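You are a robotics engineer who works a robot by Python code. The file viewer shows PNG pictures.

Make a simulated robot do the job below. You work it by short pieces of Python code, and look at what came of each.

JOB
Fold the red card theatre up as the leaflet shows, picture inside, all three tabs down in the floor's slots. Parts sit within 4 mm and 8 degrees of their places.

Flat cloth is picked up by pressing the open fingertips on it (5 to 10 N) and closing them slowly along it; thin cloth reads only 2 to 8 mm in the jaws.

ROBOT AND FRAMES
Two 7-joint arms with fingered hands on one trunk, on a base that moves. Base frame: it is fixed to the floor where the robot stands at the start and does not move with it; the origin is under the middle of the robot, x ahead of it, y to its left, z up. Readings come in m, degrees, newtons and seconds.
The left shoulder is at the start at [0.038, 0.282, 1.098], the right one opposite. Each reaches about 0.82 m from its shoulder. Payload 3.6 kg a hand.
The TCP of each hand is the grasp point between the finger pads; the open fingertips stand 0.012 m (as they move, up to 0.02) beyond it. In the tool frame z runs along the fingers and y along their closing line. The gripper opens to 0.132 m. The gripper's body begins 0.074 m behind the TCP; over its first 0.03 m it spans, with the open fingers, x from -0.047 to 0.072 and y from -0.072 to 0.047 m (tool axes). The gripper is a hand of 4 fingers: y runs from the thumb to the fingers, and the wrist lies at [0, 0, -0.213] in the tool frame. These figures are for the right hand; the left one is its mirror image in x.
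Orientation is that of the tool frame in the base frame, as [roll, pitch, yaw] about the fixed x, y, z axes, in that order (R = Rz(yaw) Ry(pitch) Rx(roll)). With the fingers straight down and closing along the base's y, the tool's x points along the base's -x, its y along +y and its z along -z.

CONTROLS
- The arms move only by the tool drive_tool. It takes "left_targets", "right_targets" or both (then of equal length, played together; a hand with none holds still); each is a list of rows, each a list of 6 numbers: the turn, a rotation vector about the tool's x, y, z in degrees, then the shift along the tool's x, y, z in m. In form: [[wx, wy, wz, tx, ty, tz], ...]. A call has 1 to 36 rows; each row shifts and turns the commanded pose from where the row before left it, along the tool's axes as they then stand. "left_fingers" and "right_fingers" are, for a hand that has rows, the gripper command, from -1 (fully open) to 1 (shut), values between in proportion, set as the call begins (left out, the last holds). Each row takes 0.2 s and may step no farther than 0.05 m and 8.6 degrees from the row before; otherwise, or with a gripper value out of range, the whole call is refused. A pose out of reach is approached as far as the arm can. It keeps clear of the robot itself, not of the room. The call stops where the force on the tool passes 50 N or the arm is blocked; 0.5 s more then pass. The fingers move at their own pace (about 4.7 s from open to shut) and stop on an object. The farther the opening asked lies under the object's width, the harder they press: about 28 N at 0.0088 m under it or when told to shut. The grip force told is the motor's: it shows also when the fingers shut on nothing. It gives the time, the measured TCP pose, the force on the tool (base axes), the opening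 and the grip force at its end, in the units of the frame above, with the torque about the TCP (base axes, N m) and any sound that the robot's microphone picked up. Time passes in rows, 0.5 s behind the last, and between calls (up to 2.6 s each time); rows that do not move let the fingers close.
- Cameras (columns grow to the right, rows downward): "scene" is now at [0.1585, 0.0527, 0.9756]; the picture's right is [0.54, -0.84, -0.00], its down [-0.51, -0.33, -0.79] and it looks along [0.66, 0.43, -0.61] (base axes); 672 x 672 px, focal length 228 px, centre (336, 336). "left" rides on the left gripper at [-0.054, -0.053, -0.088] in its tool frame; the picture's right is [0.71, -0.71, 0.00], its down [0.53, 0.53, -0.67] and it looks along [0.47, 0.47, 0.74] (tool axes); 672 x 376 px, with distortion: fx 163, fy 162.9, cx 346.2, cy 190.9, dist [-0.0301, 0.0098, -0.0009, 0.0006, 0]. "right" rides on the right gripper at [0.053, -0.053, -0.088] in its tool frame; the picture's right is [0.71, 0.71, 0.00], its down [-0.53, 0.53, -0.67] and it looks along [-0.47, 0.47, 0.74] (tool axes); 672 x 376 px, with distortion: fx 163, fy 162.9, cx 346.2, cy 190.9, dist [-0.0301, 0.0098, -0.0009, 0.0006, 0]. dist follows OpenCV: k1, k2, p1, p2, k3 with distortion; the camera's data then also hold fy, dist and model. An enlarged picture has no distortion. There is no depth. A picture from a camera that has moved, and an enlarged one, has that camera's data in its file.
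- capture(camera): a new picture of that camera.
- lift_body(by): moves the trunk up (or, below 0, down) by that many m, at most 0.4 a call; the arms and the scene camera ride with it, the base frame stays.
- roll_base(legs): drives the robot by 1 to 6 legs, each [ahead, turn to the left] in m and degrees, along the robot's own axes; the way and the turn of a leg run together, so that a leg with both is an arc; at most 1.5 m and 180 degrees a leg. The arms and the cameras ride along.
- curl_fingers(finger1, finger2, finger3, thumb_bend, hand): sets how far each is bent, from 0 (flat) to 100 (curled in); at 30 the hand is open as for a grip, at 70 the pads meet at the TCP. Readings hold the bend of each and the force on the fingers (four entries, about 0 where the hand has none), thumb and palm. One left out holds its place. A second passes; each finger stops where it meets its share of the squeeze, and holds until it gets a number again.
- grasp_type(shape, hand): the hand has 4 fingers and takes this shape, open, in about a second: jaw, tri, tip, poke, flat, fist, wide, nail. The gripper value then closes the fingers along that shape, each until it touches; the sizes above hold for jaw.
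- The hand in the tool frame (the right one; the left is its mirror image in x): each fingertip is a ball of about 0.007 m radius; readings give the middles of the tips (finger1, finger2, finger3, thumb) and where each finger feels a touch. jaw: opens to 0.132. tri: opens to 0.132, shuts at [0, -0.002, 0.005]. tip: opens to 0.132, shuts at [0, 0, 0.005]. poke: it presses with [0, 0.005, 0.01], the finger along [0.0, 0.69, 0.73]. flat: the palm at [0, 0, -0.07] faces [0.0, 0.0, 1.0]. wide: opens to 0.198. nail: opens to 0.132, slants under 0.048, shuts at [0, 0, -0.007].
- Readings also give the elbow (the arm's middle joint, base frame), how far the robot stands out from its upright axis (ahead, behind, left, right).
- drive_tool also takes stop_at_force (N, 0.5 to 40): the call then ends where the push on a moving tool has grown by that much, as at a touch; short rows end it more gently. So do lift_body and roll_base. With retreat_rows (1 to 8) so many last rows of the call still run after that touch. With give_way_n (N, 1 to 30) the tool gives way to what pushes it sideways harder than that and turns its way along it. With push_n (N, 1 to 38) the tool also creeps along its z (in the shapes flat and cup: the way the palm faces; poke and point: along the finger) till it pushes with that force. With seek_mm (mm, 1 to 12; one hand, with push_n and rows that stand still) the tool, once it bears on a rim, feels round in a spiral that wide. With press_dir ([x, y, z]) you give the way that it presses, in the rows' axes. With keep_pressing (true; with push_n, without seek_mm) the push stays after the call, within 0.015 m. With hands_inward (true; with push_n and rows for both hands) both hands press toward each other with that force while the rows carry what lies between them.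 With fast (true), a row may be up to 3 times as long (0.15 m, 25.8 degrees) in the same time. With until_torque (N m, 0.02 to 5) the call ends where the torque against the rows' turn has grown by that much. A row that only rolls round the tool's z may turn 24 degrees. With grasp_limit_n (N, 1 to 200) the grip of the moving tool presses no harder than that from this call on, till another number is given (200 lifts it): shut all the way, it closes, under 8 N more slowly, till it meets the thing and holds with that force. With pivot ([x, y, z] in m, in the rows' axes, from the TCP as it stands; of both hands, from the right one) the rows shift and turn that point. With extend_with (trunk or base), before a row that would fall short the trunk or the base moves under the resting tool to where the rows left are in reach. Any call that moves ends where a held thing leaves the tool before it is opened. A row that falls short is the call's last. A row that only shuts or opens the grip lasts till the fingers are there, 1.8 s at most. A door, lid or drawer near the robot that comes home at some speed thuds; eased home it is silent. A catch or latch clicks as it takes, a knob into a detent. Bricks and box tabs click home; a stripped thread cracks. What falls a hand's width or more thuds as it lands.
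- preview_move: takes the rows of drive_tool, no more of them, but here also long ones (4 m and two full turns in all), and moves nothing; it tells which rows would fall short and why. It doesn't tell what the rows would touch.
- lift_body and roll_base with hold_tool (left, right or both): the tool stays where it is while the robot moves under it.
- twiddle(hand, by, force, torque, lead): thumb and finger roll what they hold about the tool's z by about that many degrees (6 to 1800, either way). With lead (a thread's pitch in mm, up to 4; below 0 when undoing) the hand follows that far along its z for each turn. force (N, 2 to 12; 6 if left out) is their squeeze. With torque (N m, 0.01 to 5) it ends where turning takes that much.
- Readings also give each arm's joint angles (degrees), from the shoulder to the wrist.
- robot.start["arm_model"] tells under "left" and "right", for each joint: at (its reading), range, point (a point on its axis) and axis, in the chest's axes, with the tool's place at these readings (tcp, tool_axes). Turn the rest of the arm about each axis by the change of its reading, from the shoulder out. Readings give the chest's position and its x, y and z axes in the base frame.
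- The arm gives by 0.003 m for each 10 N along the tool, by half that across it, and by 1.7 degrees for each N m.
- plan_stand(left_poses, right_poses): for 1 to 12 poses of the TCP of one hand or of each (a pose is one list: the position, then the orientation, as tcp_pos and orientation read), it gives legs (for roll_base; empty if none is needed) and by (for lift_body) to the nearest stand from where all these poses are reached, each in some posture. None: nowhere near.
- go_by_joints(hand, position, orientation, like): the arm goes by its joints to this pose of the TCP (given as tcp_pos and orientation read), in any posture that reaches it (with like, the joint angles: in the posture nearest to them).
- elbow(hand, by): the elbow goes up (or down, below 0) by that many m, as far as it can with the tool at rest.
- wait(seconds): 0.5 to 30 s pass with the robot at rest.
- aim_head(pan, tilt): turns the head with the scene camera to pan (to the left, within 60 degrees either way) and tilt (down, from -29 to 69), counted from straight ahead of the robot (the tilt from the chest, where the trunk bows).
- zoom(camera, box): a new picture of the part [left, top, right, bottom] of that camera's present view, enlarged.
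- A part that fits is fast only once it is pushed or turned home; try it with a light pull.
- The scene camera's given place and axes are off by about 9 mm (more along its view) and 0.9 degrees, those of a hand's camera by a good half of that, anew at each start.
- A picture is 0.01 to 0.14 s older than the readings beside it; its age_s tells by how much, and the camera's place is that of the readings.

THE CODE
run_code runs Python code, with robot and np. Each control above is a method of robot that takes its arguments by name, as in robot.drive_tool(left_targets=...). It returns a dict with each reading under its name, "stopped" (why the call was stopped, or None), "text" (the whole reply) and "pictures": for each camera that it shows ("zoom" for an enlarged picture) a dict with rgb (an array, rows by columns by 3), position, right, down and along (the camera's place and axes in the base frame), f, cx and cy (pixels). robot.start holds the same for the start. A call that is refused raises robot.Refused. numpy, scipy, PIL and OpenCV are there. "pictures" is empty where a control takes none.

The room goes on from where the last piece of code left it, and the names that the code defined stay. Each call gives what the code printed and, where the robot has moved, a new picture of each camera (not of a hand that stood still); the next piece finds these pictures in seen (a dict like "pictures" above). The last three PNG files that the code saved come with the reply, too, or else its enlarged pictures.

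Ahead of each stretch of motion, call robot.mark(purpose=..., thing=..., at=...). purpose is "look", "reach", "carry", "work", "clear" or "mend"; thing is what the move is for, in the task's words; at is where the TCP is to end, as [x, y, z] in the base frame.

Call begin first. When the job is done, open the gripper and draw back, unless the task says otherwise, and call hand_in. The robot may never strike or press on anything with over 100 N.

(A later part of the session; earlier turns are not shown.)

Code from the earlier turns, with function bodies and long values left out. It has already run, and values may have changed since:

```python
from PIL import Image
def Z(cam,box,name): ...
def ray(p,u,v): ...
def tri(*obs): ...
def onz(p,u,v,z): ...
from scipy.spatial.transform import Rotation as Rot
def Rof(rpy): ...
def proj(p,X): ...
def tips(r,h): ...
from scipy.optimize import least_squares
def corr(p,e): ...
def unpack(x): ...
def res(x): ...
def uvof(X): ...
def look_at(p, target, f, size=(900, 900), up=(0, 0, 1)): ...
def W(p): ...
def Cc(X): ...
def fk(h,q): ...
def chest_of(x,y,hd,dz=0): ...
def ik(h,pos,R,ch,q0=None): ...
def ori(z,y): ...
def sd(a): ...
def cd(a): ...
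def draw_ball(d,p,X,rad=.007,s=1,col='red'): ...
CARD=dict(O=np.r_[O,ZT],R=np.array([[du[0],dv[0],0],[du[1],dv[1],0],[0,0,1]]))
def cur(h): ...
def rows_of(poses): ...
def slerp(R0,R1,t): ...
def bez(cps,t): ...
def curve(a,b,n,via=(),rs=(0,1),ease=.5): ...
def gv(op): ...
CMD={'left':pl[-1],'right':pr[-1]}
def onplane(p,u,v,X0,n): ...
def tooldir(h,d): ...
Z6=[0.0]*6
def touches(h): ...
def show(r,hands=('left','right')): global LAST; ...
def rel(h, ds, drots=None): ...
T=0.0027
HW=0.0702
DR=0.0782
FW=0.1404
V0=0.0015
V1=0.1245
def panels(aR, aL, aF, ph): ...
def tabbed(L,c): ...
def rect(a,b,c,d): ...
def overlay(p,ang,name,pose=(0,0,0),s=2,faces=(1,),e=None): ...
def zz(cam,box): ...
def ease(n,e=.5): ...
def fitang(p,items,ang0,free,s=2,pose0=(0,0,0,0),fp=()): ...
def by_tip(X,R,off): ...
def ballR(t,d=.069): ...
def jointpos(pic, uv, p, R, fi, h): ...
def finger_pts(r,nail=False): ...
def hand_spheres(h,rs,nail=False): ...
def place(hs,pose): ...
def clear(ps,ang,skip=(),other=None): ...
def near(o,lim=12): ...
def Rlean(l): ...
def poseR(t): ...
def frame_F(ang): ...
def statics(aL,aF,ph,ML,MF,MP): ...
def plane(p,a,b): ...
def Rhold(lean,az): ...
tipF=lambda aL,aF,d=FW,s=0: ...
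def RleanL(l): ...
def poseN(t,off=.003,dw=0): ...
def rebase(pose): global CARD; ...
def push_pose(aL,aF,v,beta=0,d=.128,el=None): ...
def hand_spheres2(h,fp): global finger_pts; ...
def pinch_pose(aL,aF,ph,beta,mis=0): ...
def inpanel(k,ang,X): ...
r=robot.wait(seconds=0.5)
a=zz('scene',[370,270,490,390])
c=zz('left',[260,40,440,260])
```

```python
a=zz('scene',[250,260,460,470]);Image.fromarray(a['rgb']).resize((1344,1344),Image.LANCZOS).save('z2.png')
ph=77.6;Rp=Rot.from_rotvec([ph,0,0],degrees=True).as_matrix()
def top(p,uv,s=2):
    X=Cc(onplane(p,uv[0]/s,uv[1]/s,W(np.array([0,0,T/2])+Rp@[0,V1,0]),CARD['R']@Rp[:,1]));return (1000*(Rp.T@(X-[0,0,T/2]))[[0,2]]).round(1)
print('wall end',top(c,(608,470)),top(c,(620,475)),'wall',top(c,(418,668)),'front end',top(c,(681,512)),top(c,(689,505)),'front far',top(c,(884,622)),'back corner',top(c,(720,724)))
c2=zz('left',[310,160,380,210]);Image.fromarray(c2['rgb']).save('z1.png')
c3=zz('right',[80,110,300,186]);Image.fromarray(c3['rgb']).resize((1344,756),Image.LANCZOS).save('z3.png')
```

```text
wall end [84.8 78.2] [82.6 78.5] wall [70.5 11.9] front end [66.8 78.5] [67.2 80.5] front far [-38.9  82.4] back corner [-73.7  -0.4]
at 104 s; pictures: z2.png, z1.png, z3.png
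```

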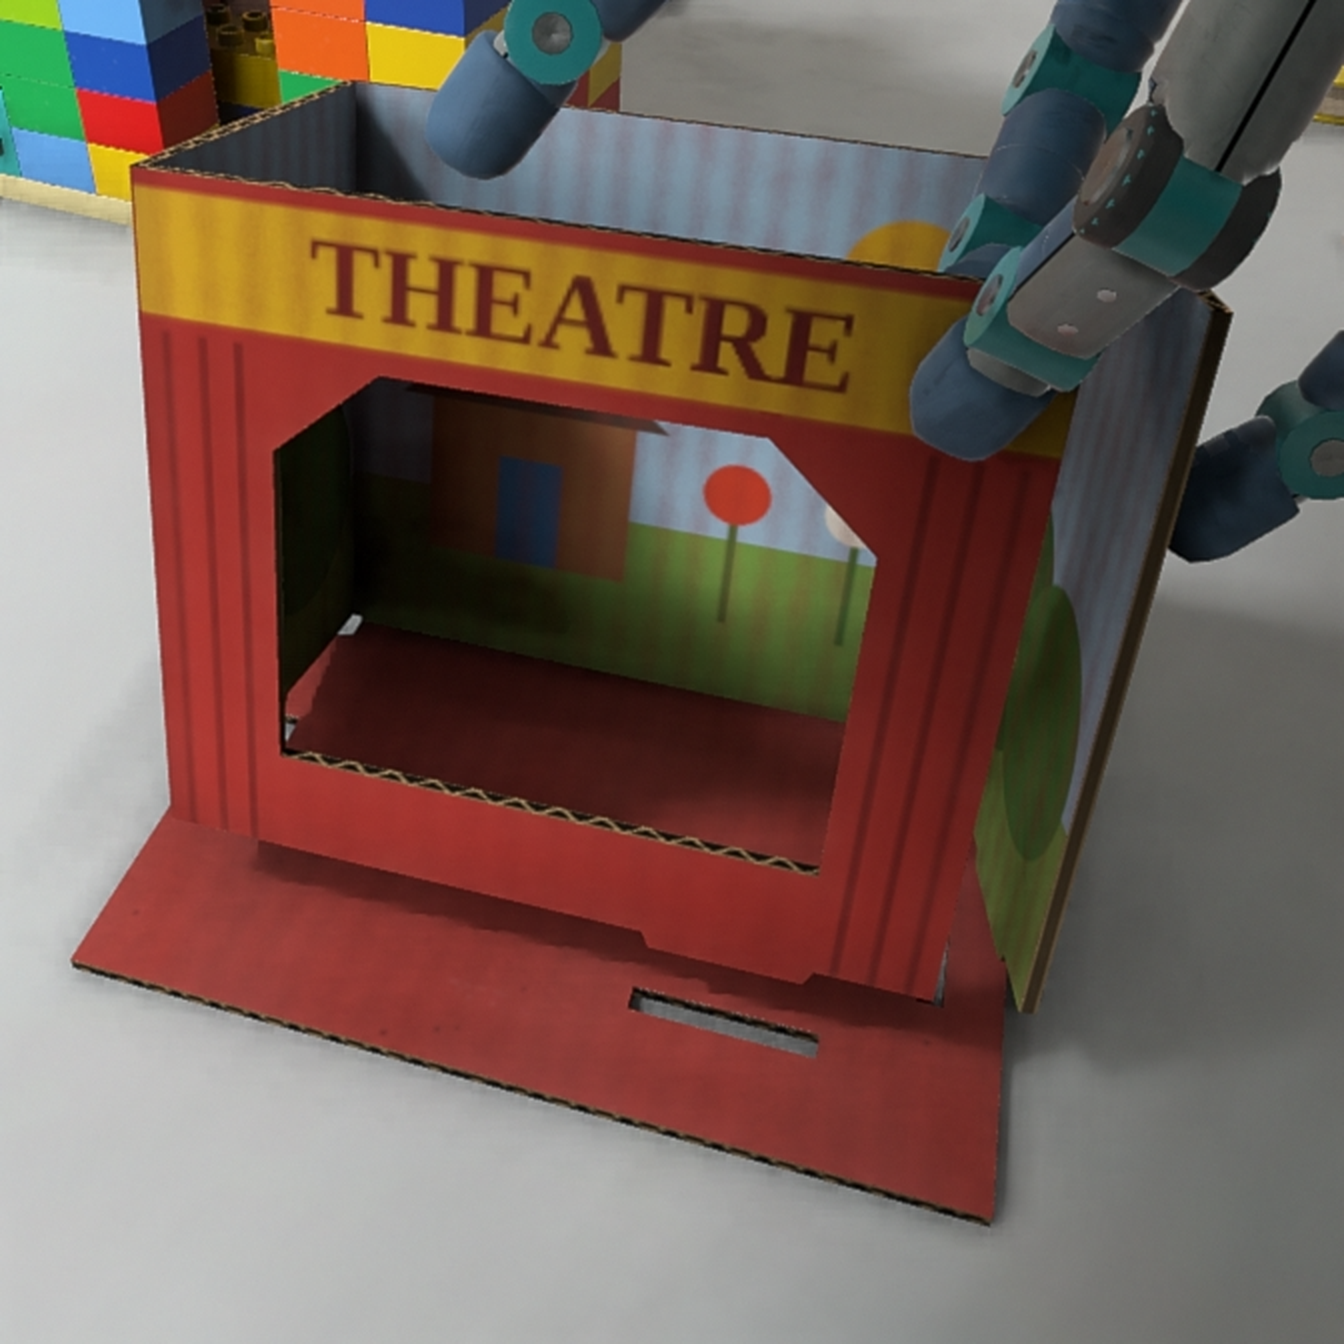

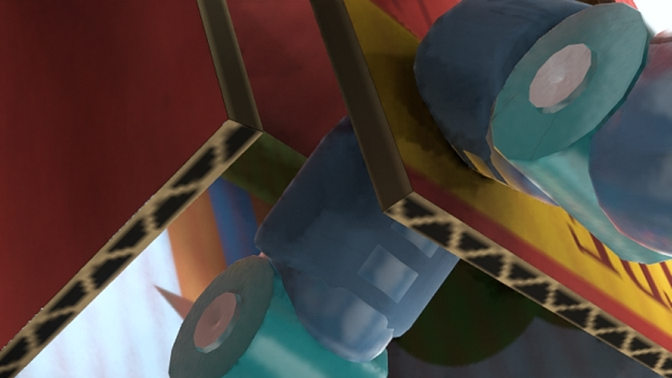

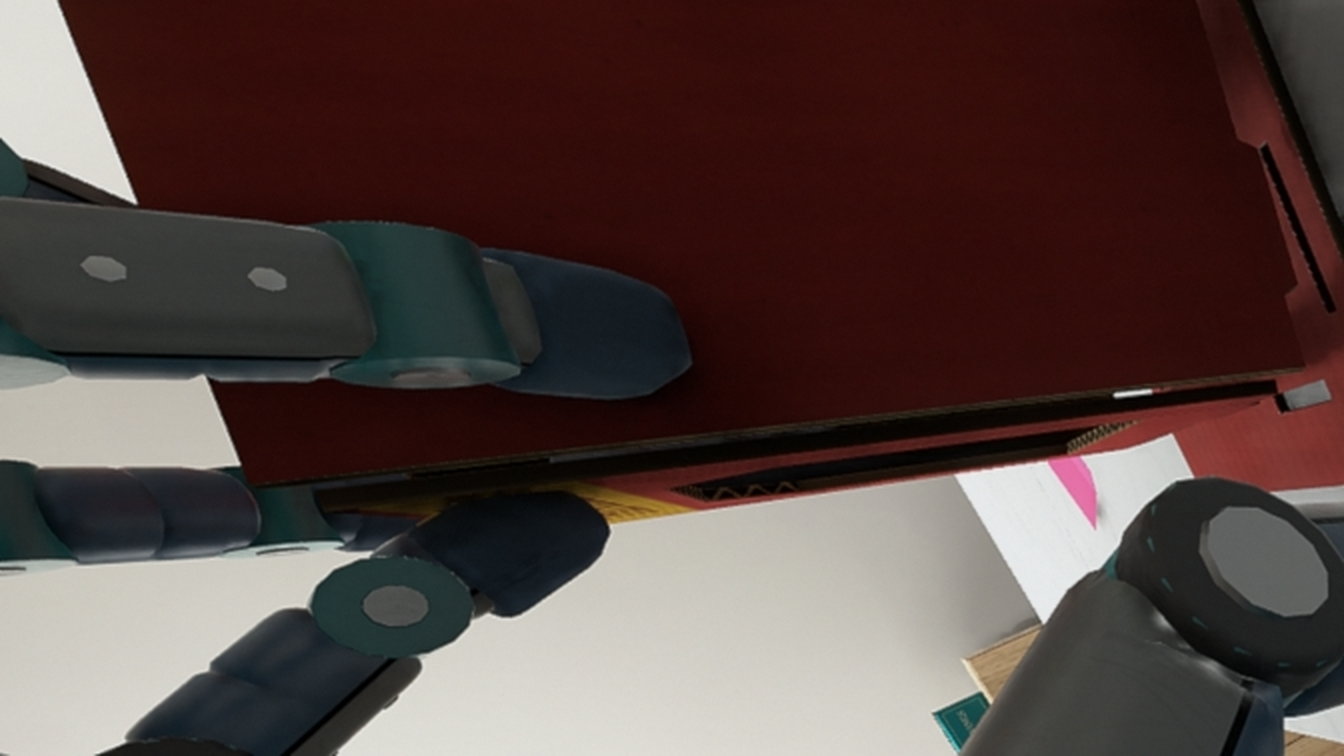

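```python
goal=pinch_pose(89.3,88.9,80.5,71,-7)
pl=[pinch_pose(*((1-s)*np.array([89,90.2,77,71,-7])+s*np.array([89.3,88.9,80.5,71,-7]))) for s in ease(3)]
robot.mark(purpose='work',thing='square the walls over the slots',at=goal[0].tolist())
r=robot.drive_tool(left_targets=rows_of(pl));show(r,['left'])
CMD['left']=goal;CA=np.array([89.3,88.9,80.5,71,-7])
r=robot.curl_fingers(finger1=56,hand='left');show(r,['left']);print(r['left_fingertips'],r['left_bend'])
a=zz('scene',[250,260,460,470]);Image.fromarray(a['rgb']).save('z2.png')
c=zz('left',[260,40,440,260]);Image.fromarray(c['rgb']).resize((1344,756),Image.LANCZOS).save('z1.png')
```

```text
t 104.8 stopped None
left tcp [ 0.0542 -0.0528  0.1247] F [ 0.2 -0.1  2.2] w 0.0287 ff [0.0, 11.4, 0.0, 0.0, 11.9, 0.0] q [110.4, 19.7, -103.8, 91.7, 120.8, -79.1, 91.7]
   tips [[88.8, -53.4, 104.0], [55.2, -58.5, 125.6], [-18.1, -55.8, 146.5], [53.8, -69.4, 124.5]] touch [None, [55.1, -63.0, 126.6], None, [54.7, -65.4, 123.7]] [None, [0.0001, -0.0104, -0.0002], None, [-0.0004, -0.0123, 0.0031]]
t 105.6 stopped None
   left_mean force [-0.38, -0.6, 1.65]
   right_mean force [0.23, 0.04, -0.35]
left tcp [ 0.0541 -0.0526  0.1247] F [-0.1 -0.1  0.8] w 0.0182 ff [0.4, 11.4, 0.0, 0.1, 11.9, 0.0] q [110.4, 19.8, -103.8, 91.7, 120.9, -79.1, 91.7]
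   tips [[79.5, -52.2, 110.6], [55.1, -58.3, 125.6], [-18.3, -55.6, 146.5], [53.7, -69.2, 124.5]] touch [[73.9, -53.2, 110.7], [55.0, -62.4, 127.2], None, [53.5, -64.7, 124.1]] [[-0.0233, -0.0001, 0.0066], [0.0003, -0.0101, -0.0008], None, [0.0007, -0.0117, 0.003]]
[[-0.0287, 0.0004, 0.0047], [-0.0005, -0.0058, -0.0001], [0.0755, 0.0001, 0.0039], [0.0008, -0.0162, 0.0034]] [57.0, 76.0, 27.0, 62.0]
at 106 s; pictures: scene, left, z2.png, z1.png
```

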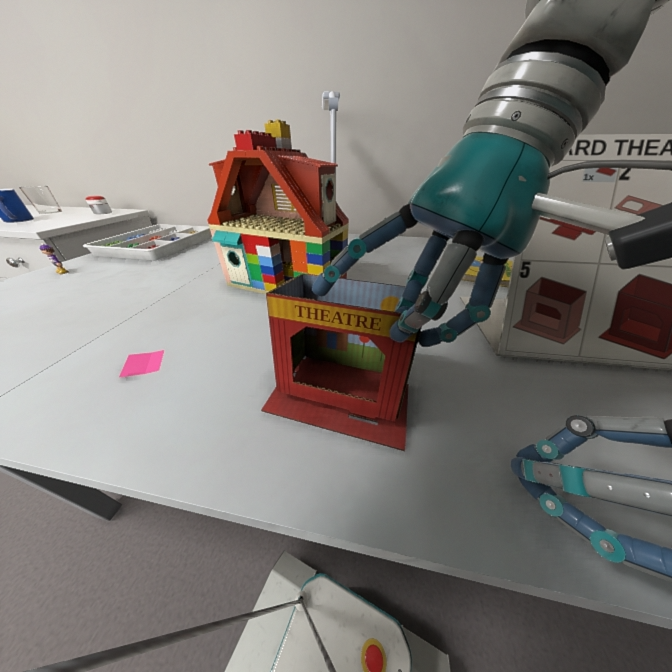

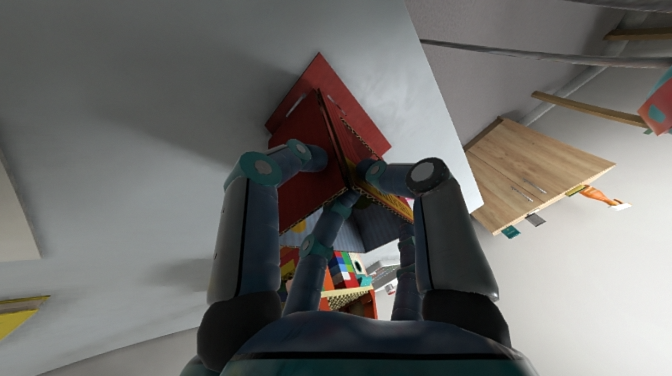

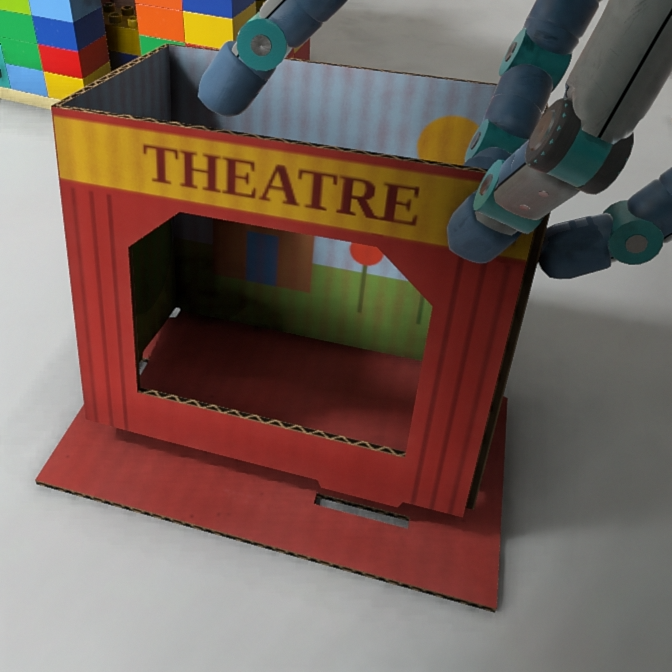

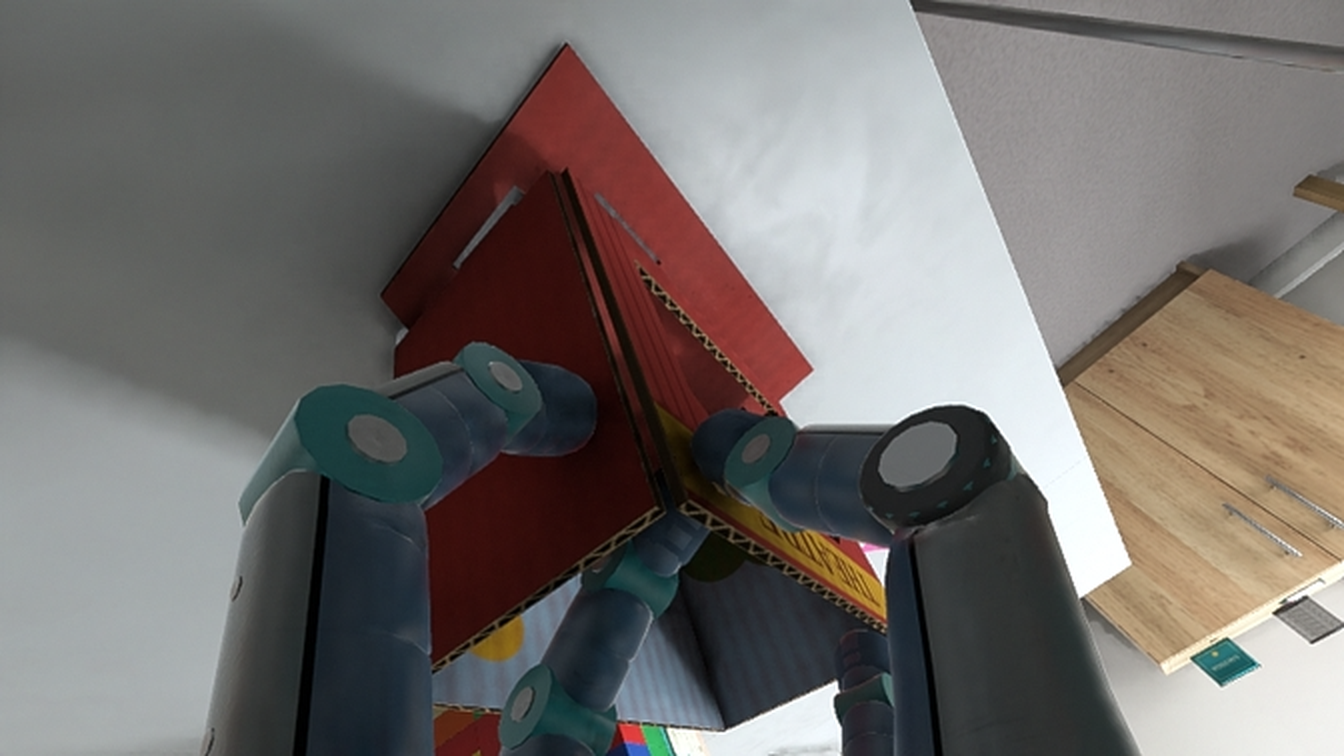

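```python
def bright(p,g=.6,s=2):
    x=(p['rgb']/255.)**g;return Image.fromarray((255*x).astype('uint8')).resize((s*x.shape[1],s*x.shape[0]),Image.LANCZOS)
def closeups():
    global cS,cL,cT,cR
    cS=zz('scene',[255,270,435,455]);bright(cS,.7).save('z1.png')
    cL=zz('left',[258,48,398,140]);cT=zz('left',[300,160,400,216])
    im=Image.new('RGB',(1344,1512));im.paste(bright(cL),(0,0));im.paste(bright(cT),(0,756));im.save('z2.png')
    cR=zz('right',[225,75,325,170]);bright(cR).save('z3.png')
closeups()
```

```text
at 106 s; pictures: z1.png, z2.png, z3.png
```

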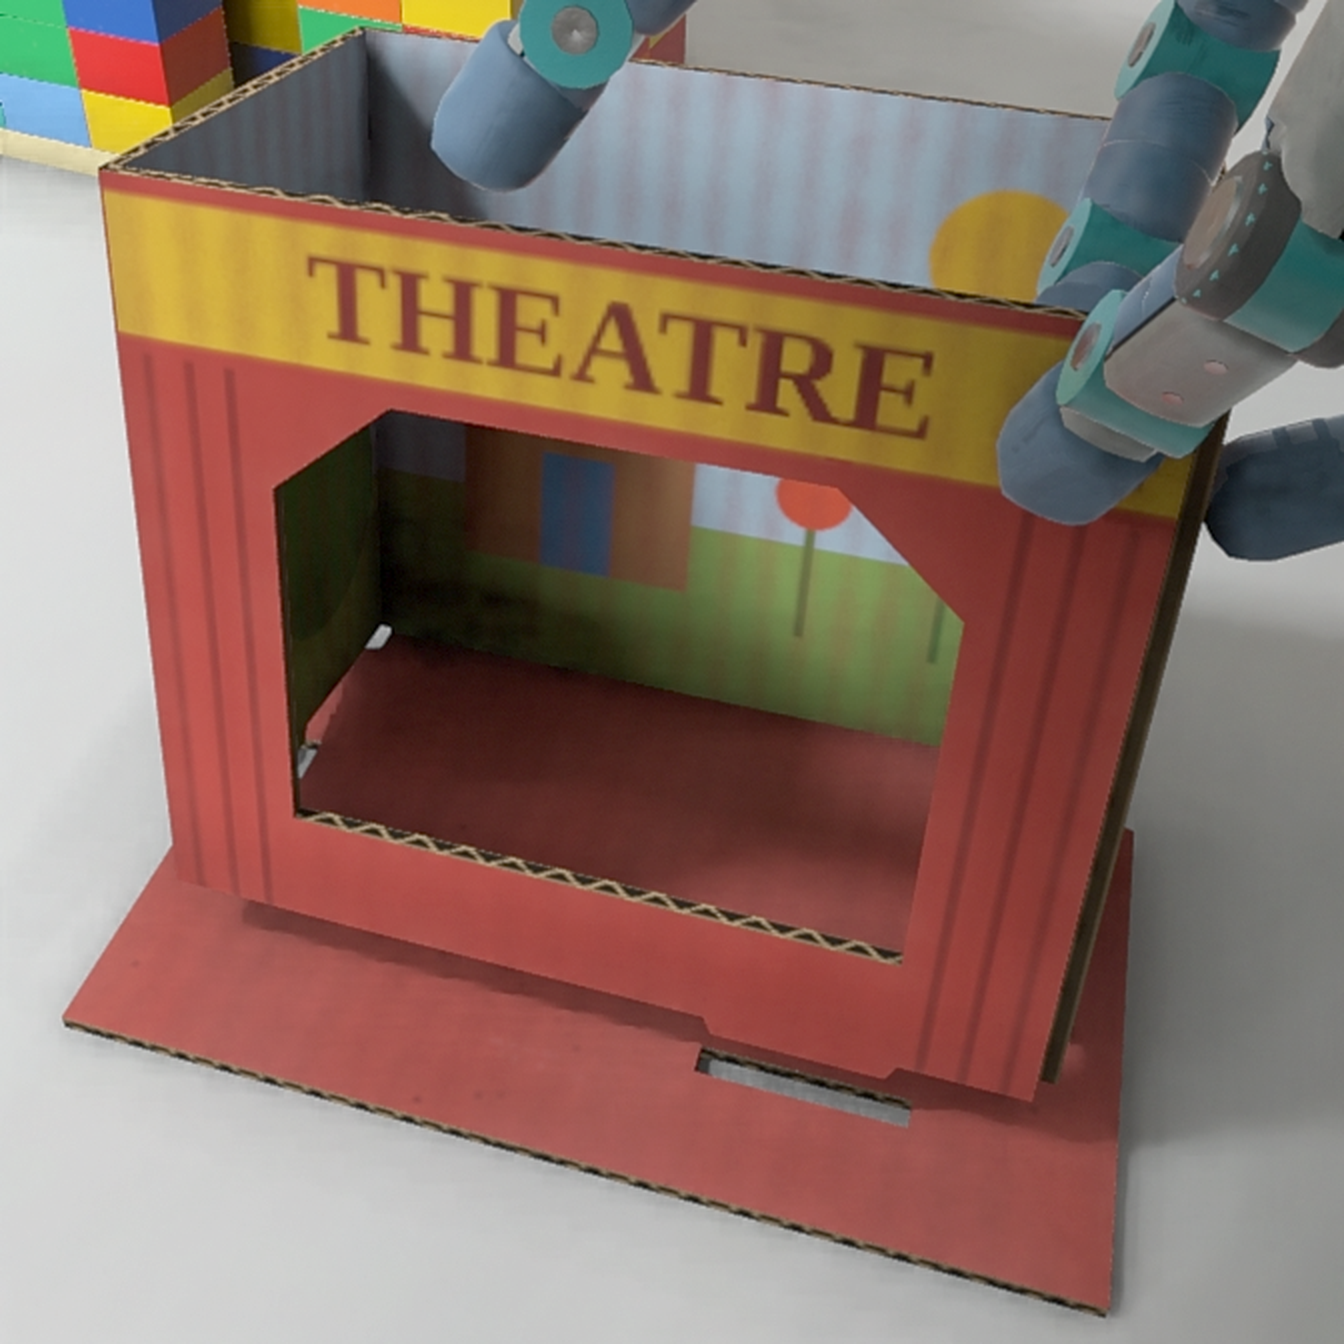

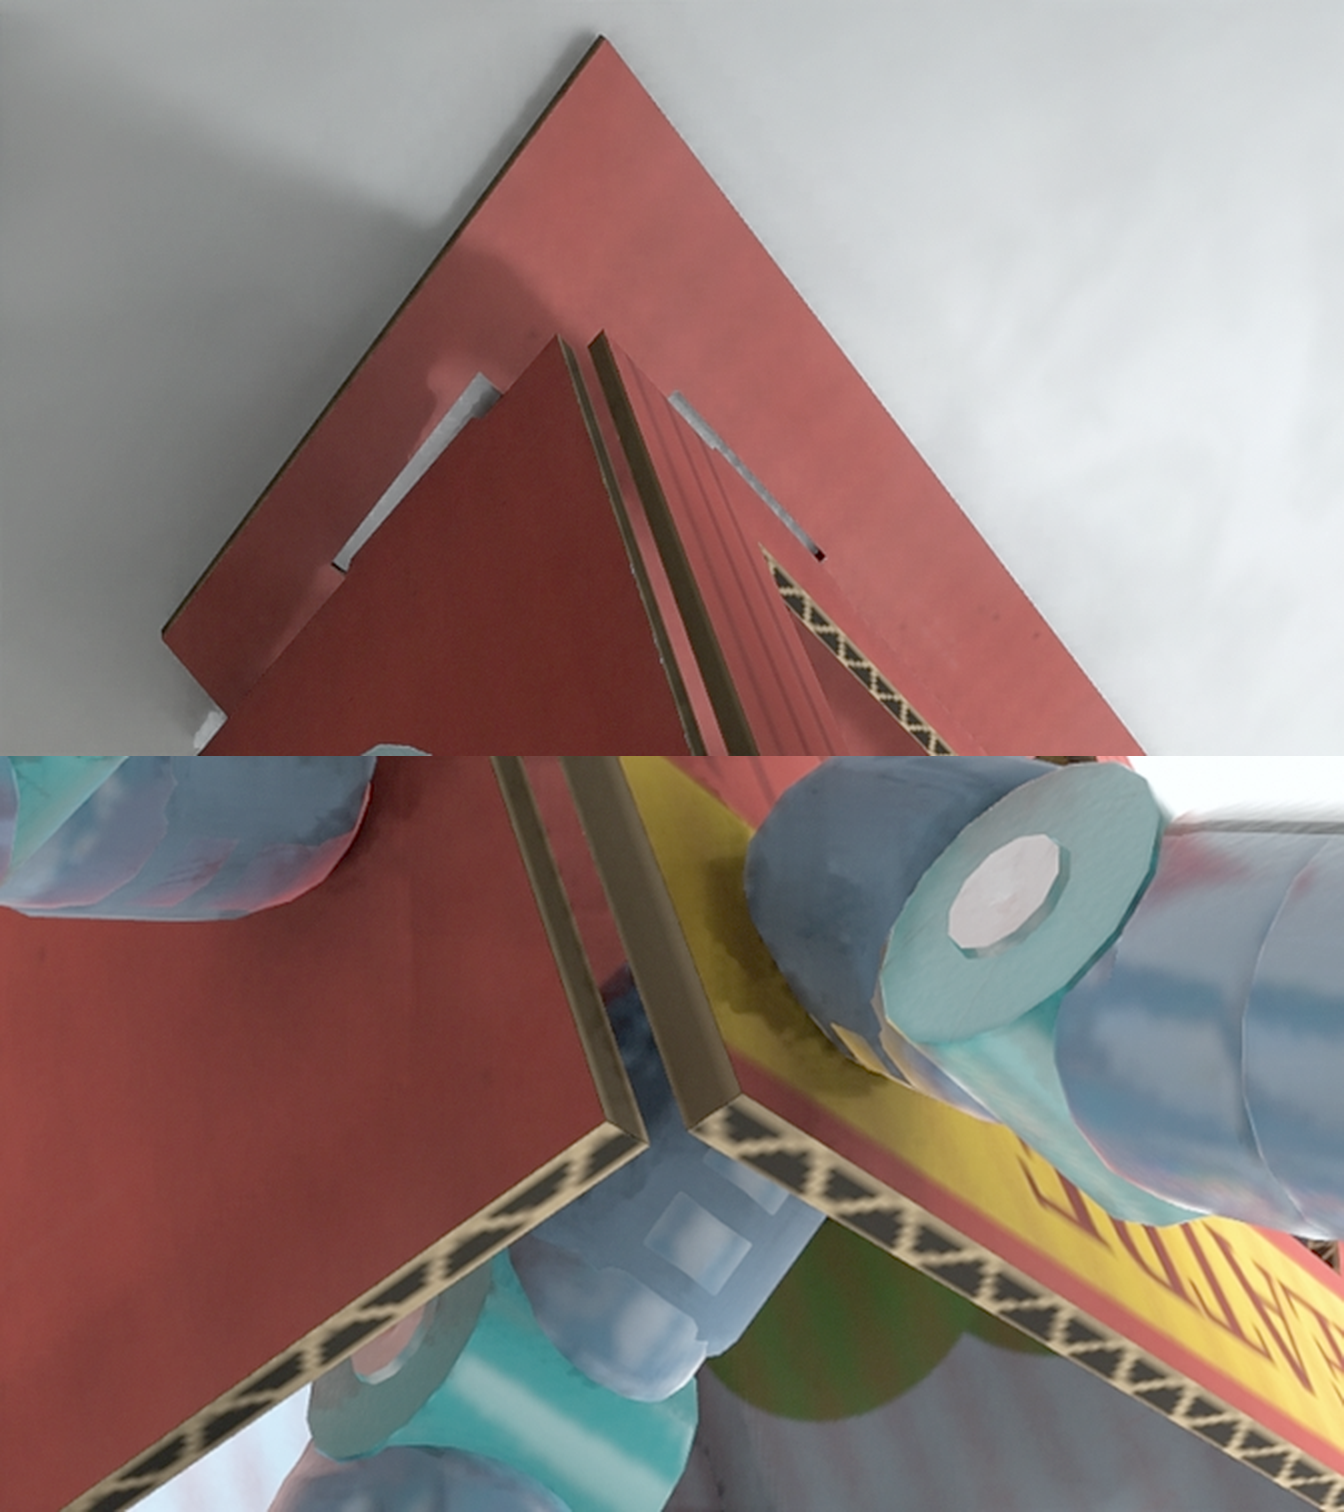

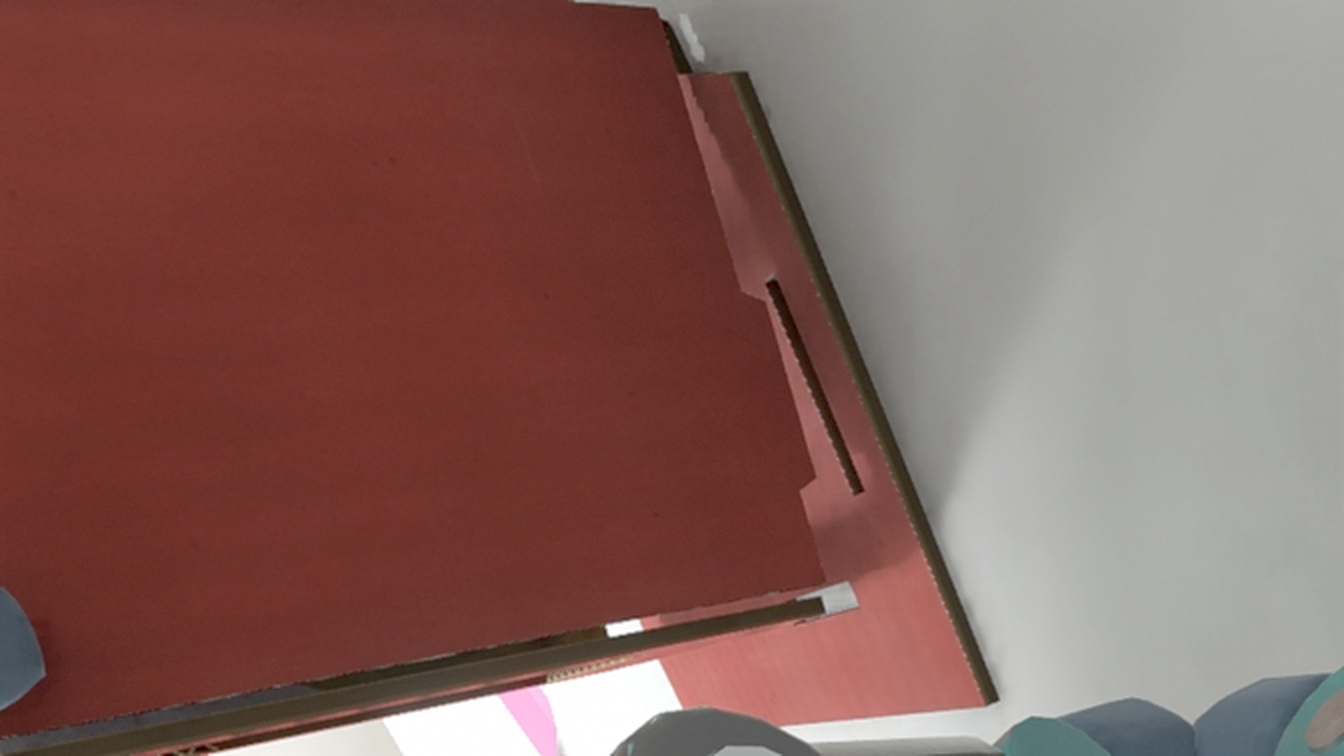

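```python
G_={'nl':(-.0832,-.1028,1),'nr':(.0832,-.1028,1),'sr':(.0832,-.0127,1),'Ffl':(.0183,-.0785,1),'Fnl':(.0183,-.0828,1),'Fnr':(.0521,-.0828,1),'Ffr':(.0521,-.0785,1),
 'Ron':(.0726,-.0665,1),'Rof':(.0726,-.0346,1),'Rin':(.068,-.0665,1),'Rif':(.068,-.0346,1)}
def g(n,uv): return ('G',G_[n],uv)
def tabpts(k,c,s,uvs): return [(k,(*q,s),uv) for q,uv in zip(tabbed(1,c)[1:5],uvs) if uv]
def jointfit(views,ang0):
    def f(x):
        pn=panels(*x[:4]);r=[]
        for p,ci,its in views:
            q=corr(p,x[4+6*ci:10+6*ci])
            for k,a_,uv in its: r+=list((2*proj(q,W(pn[k](*a_)))[0]-uv)/2.)
        return np.r_[r,x[4:]/np.tile([.002]*3+[np.radians(.4)]*3,3)]
    so=least_squares(f,np.r_[ang0,np.zeros(18)],x_scale='jac',loss='soft_l1')
    sdv=np.sqrt(np.diag(np.linalg.inv(so.jac.T@so.jac)))[:4]
    return so.x,sdv,(2*so.fun[:-18]).round(0).reshape(-1,2)
views=[(cS,0,[g('nl',(63,1017)),g('nr',(1106,1309)),g('sr',(1133,831)),g('Ffl',(700,1047)),g('Fnl',(695,1071)),g('Fnr',(909,1127)),g('Ffr',(911,1102)),('F',(FW,V0,-1),(1032,1102)),('R',(DR,V0,-1),(1056,1082)),('B',(-HW+T/2,V1,1),(367,37)),('F',(T/2,V1,1),(120,165))]+tabpts('F',.1053,-1,[(703,1016),(711,1035),(887,1079),(897,1066)])),
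(cL,1,[g('nr',(606,39)),g('sr',(165,639)),g('Ron',(481,372)),g('Rof',(332,565)),g('Rin',(502,393)),g('Fnr',(677,391)),g('Fnl',(827,556)),('R',(DR,V0,-1),(557,334)),('F',(FW,V0,-1),(604,330)),('F',(FW,V0,1),(589,345))]),
(cT,1,[('R',(DR,V1,-1),(610,364)),('R',(DR,V1,1),(651,387)),('F',(FW,V1,1),(690,373)),('F',(FW,V1,-1),(742,337))]),
(cR,2,[g('sr',(732,72)),g('nr',(985,704)),g('Rof',(777,278)),g('Rif',(765,281)),g('Ron',(864,491)),g('Rin',(852,493)),g('Ffr',(850,581)),g('Fnr',(859,606)),('R',(DR,V0,-1),(825,583)),('F',(FW,V0,1),(820,596)),('F',(FW,V0,-1),(826,613))]+tabpts('R',.0502,-1,[(742,291),(765,301),(815,477),(800,489)]))]
xx,sdv,rs_=jointfit(views,(89,89.5,89,81));print(xx[:4],sdv,xx[4:].reshape(3,6));print(rs_.tolist())
```

```text
[89.5075 89.0303 90.5134 81.4049] [0.1314 0.1211 0.129  0.128 ] [[ 0.0005  0.0005  0.0005  0.0021 -0.0001  0.003 ]
 [-0.0011  0.0001  0.0013  0.0044  0.0013  0.0089]
 [ 0.0015 -0.0004 -0.0005  0.0026  0.0036 -0.0033]]
[[-2.0, 1.0], [2.0, 1.0], [2.0, 1.0], [1.0, 1.0], [-1.0, -0.0], [-2.0, -0.0], [0.0, 0.0], [-1.0, -1.0], [0.0, 2.0], [-0.0, -3.0], [1.0, 3.0], [4.0, 1.0], [4.0, -1.0], [-9.0, -3.0], [-6.0, -2.0], [2.0, -1.0], [0.0, -0.0], [-1.0, -0.0], [-1.0, -0.0], [6.0, 6.0], [-1.0, -2.0], [-2.0, -1.0], [1.0, 1.0], [-0.0, -1.0], [-1.0, 1.0], [-0.0, 1.0], [-1.0, 0.0], [1.0, -1.0], [0.0, -0.0], [-2.0, 6.0], [0.0, 3.0], [-2.0, -4.0], [0.0, 3.0], [1.0, -0.0], [2.0, 3.0], [-2.0, 1.0], [-0.0, -0.0], [1.0, -1.0], [1.0, -1.0], [-0.0, -1.0], [-1.0, -3.0], [1.0, -2.0], [1.0, -0.0], [-1.0, 1.0]]
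at 106 s; pictures: none, as the robot has not moved
```

```python
def goA(new,n,**kw):
    global CA
    new=np.array(new,float);pl=[pinch_pose(*((1-s)*CA+s*new)) for s in ease(n)]
    r=robot.drive_tool(left_targets=rows_of(pl)+[Z6]*2,**kw);CA=new;show(r,['left']);print(np.array(r.get('left_mean force',[0,0,0]))@CARD['R'],r['left_fingertips'],r['left_bend']);return r
robot.mark(purpose='work',thing='lower the three tabs into the slots',at=pinch_pose(90,88.4,89,66.5,-7)[0].tolist())
r=goA(CA+[.9,-.55,3.0,-4.5,0],4)
closeups()
```

```text
t 107.1 stopped None
   left_mean force [-0.01, -0.15, 1.32]
   right_mean force [0.37, -0.26, -0.03]
left tcp [ 0.0556 -0.0576  0.1214] F [ 0.3 -0.4  0.8] w 0.0159 ff [0.2, 11.3, 0.0, 0.0, 11.7, 0.0] q [112.0, 16.0, -105.0, 90.7, 120.5, -81.2, 95.2]
   tips [[77.8, -57.4, 106.7], [56.7, -63.3, 121.9], [-14.8, -61.7, 148.5], [55.2, -74.2, 120.5]] touch [None, [56.5, -67.4, 123.0], None, [55.6, -70.0, 119.9]] [None, [0.0003, -0.0099, -0.0004], None, [0.0, -0.0121, 0.0031]]
[ 0.1235 -0.0857  1.32  ] [[-0.0262, -0.0004, 0.0045], [-0.0005, -0.0058, -0.0001], [0.0755, 0.0001, 0.0039], [0.0008, -0.0162, 0.0034]] [59.0, 76.0, 27.0, 62.0]
at 107 s; pictures: scene, left, z1.png, z2.png, z3.png
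```

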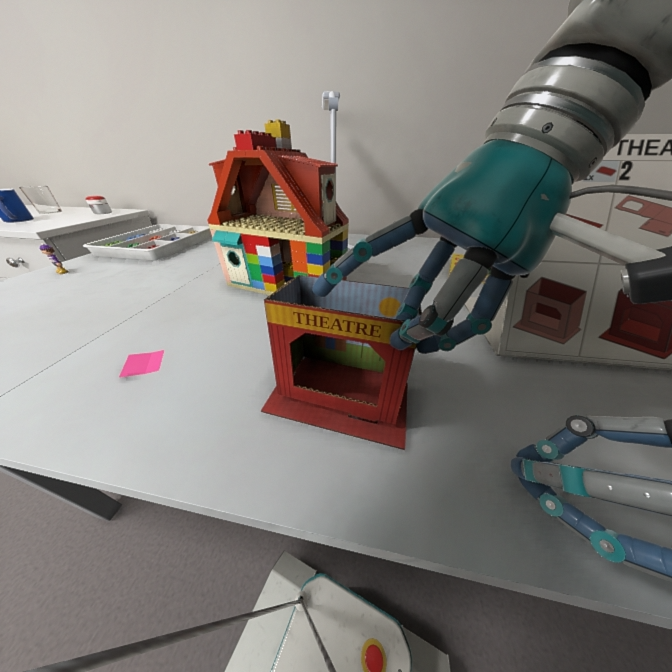

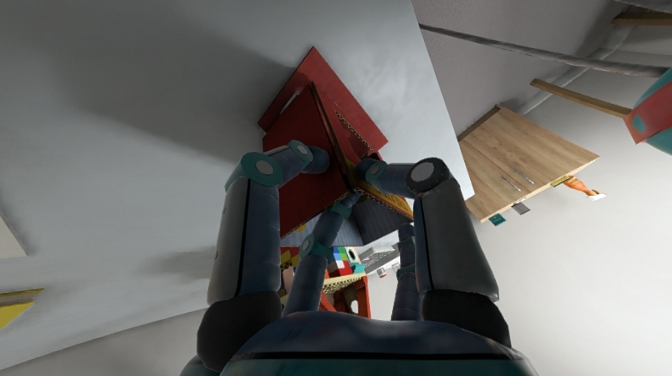

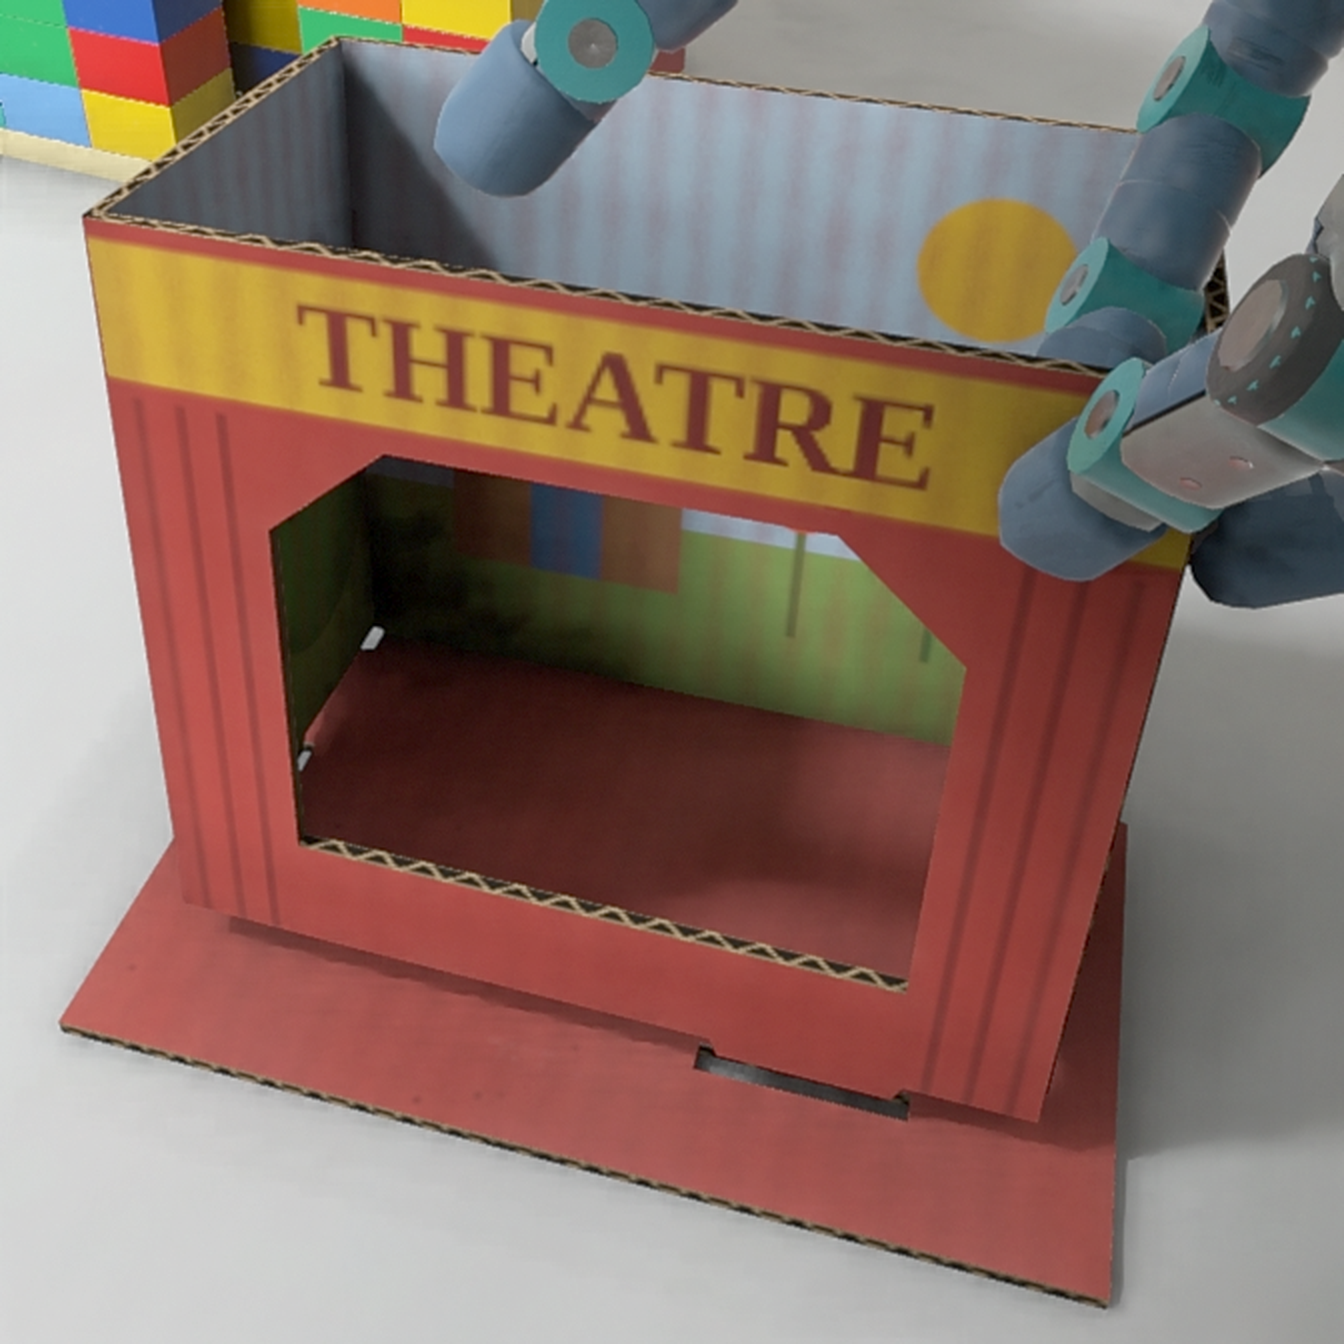

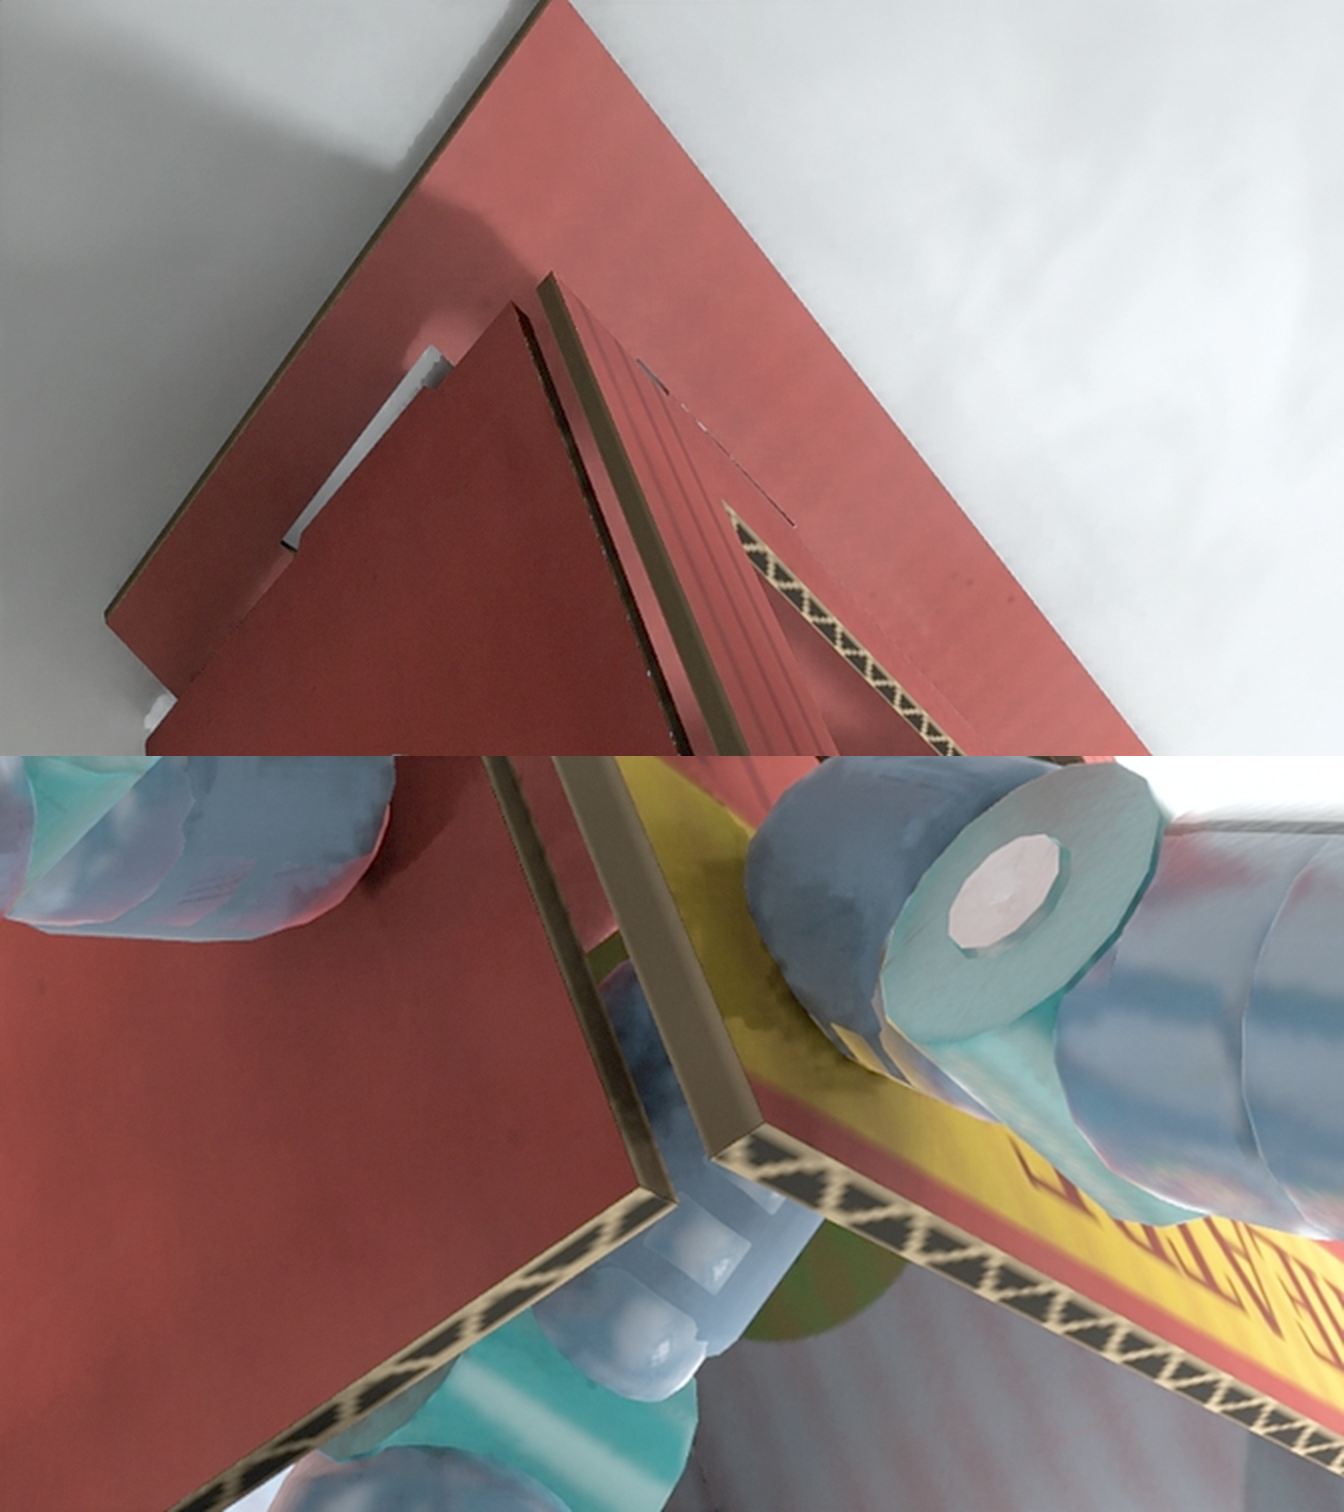

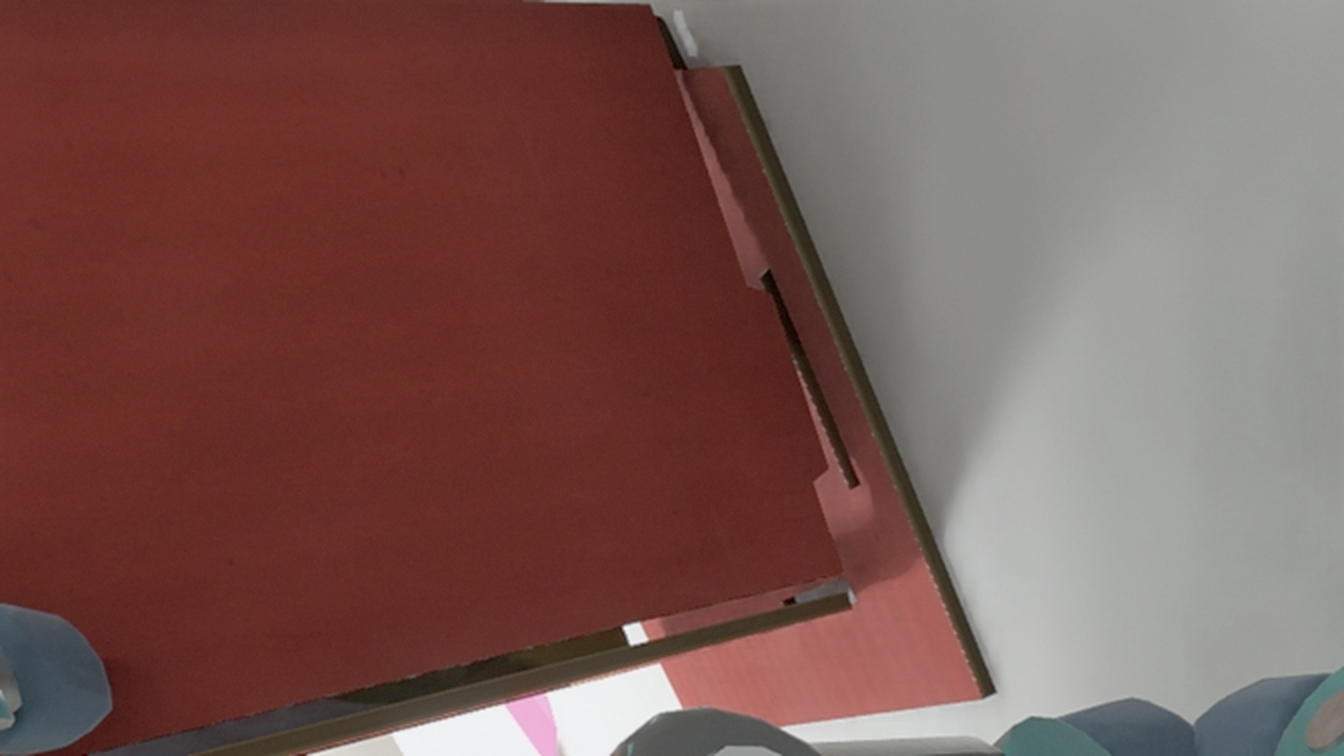

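```python
def jointfit(views,ang0):
    def f(x):
        pn=panels(*x[:4]);r=[];Rz=Rot.from_euler('z',x[24],degrees=True).as_matrix();t=np.array([x[22],x[23],0])
        for p,ci,its in views:
            q=corr(p,x[4+6*ci:10+6*ci])
            for k,a_,uv in its: r+=list((2*proj(q,W(t+Rz@pn[k](*a_)))[0]-uv)/2.)
        return np.r_[r,(x[4:22]-xx[4:22])/np.tile([.001]*3+[np.radians(.2)]*3,3)]
    so=least_squares(f,np.r_[ang0,xx[4:22],0,0,0],x_scale='jac',loss='soft_l1')
    print('angles',so.x[:4].round(2),'pose',so.x[22:],'res',np.abs(2*so.fun[:-18]).reshape(-1,2).max(1).round().tolist());return so.x
views=[(cS,0,[g('nl',(60,1024)),g('nr',(1107,1300)),g('sr',(1127,825)),g('Ffl',(698,1045)),g('Fnl',(693,1068)),g('Fnr',(908,1121)),('F',(FW,V0,-1),(1039,1123)),('B',(-HW+T/2,V1,1),(344,45)),('F',(T/2,V1,1),(104,212))]),
(cL,1,[g('sr',(108,622)),g('Ron',(432,345)),g('Rof',(281,543)),g('Fnr',(637,359)),g('Fnl',(796,525)),('R',(DR,V0,-1),(512,302)),('F',(FW,V0,-1),(552,272)),('F',(FW,V0,1),(537,288))]),
(cT,1,[('R',(DR,V1,-1),(640,428)),('R',(DR,V1,1),(679,447)),('F',(FW,V1,1),(712,403)),('F',(FW,V1,-1),(765,366))]),
(cR,2,[g('sr',(724,67)),g('nr',(981,697)),g('Rof',(770,269)),g('Rif',(759,275)),g('Ron',(860,485)),g('Rin',(849,488)),g('Fnr',(857,600)),('R',(DR,V0,-1),(845,574)),('F',(FW,V0,1),(846,592)),('F',(FW,V0,-1),(852,609))]+tabpts('R',.0502,-1,[(747,285),(770,294),(829,468),(813,481)]))]
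x2=jointfit(views,(91,90,90,84))
```

```text
angles [89.84 90.26 88.77 84.08] pose [-0.0016  0.0003  0.6189] res [2.0, 1.0, 2.0, 1.0, 0.0, 2.0, 2.0, 1.0, 2.0, 1.0, 1.0, 2.0, 1.0, 2.0, 1.0, 1.0, 1.0, 3.0, 1.0, 2.0, 0.0, 5.0, 3.0, 1.0, 3.0, 1.0, 2.0, 1.0, 3.0, 1.0, 1.0, 3.0, 2.0, 1.0, 1.0]
at 107 s; pictures: none, as the robot has not moved
```

```python
import inspect
print(CA,CARD)
closeups()
```

```text
[90.2  88.35 83.5  66.5  -7.  ] {'O': array([0.4643, 0.3431, 0.7391]), 'R': array([[ 0.5138,  0.8579,  0.    ],
       [-0.8579,  0.5138,  0.    ],
       [ 0.    ,  0.    ,  1.    ]])}
at 107 s; pictures: z1.png, z2.png, z3.png
```

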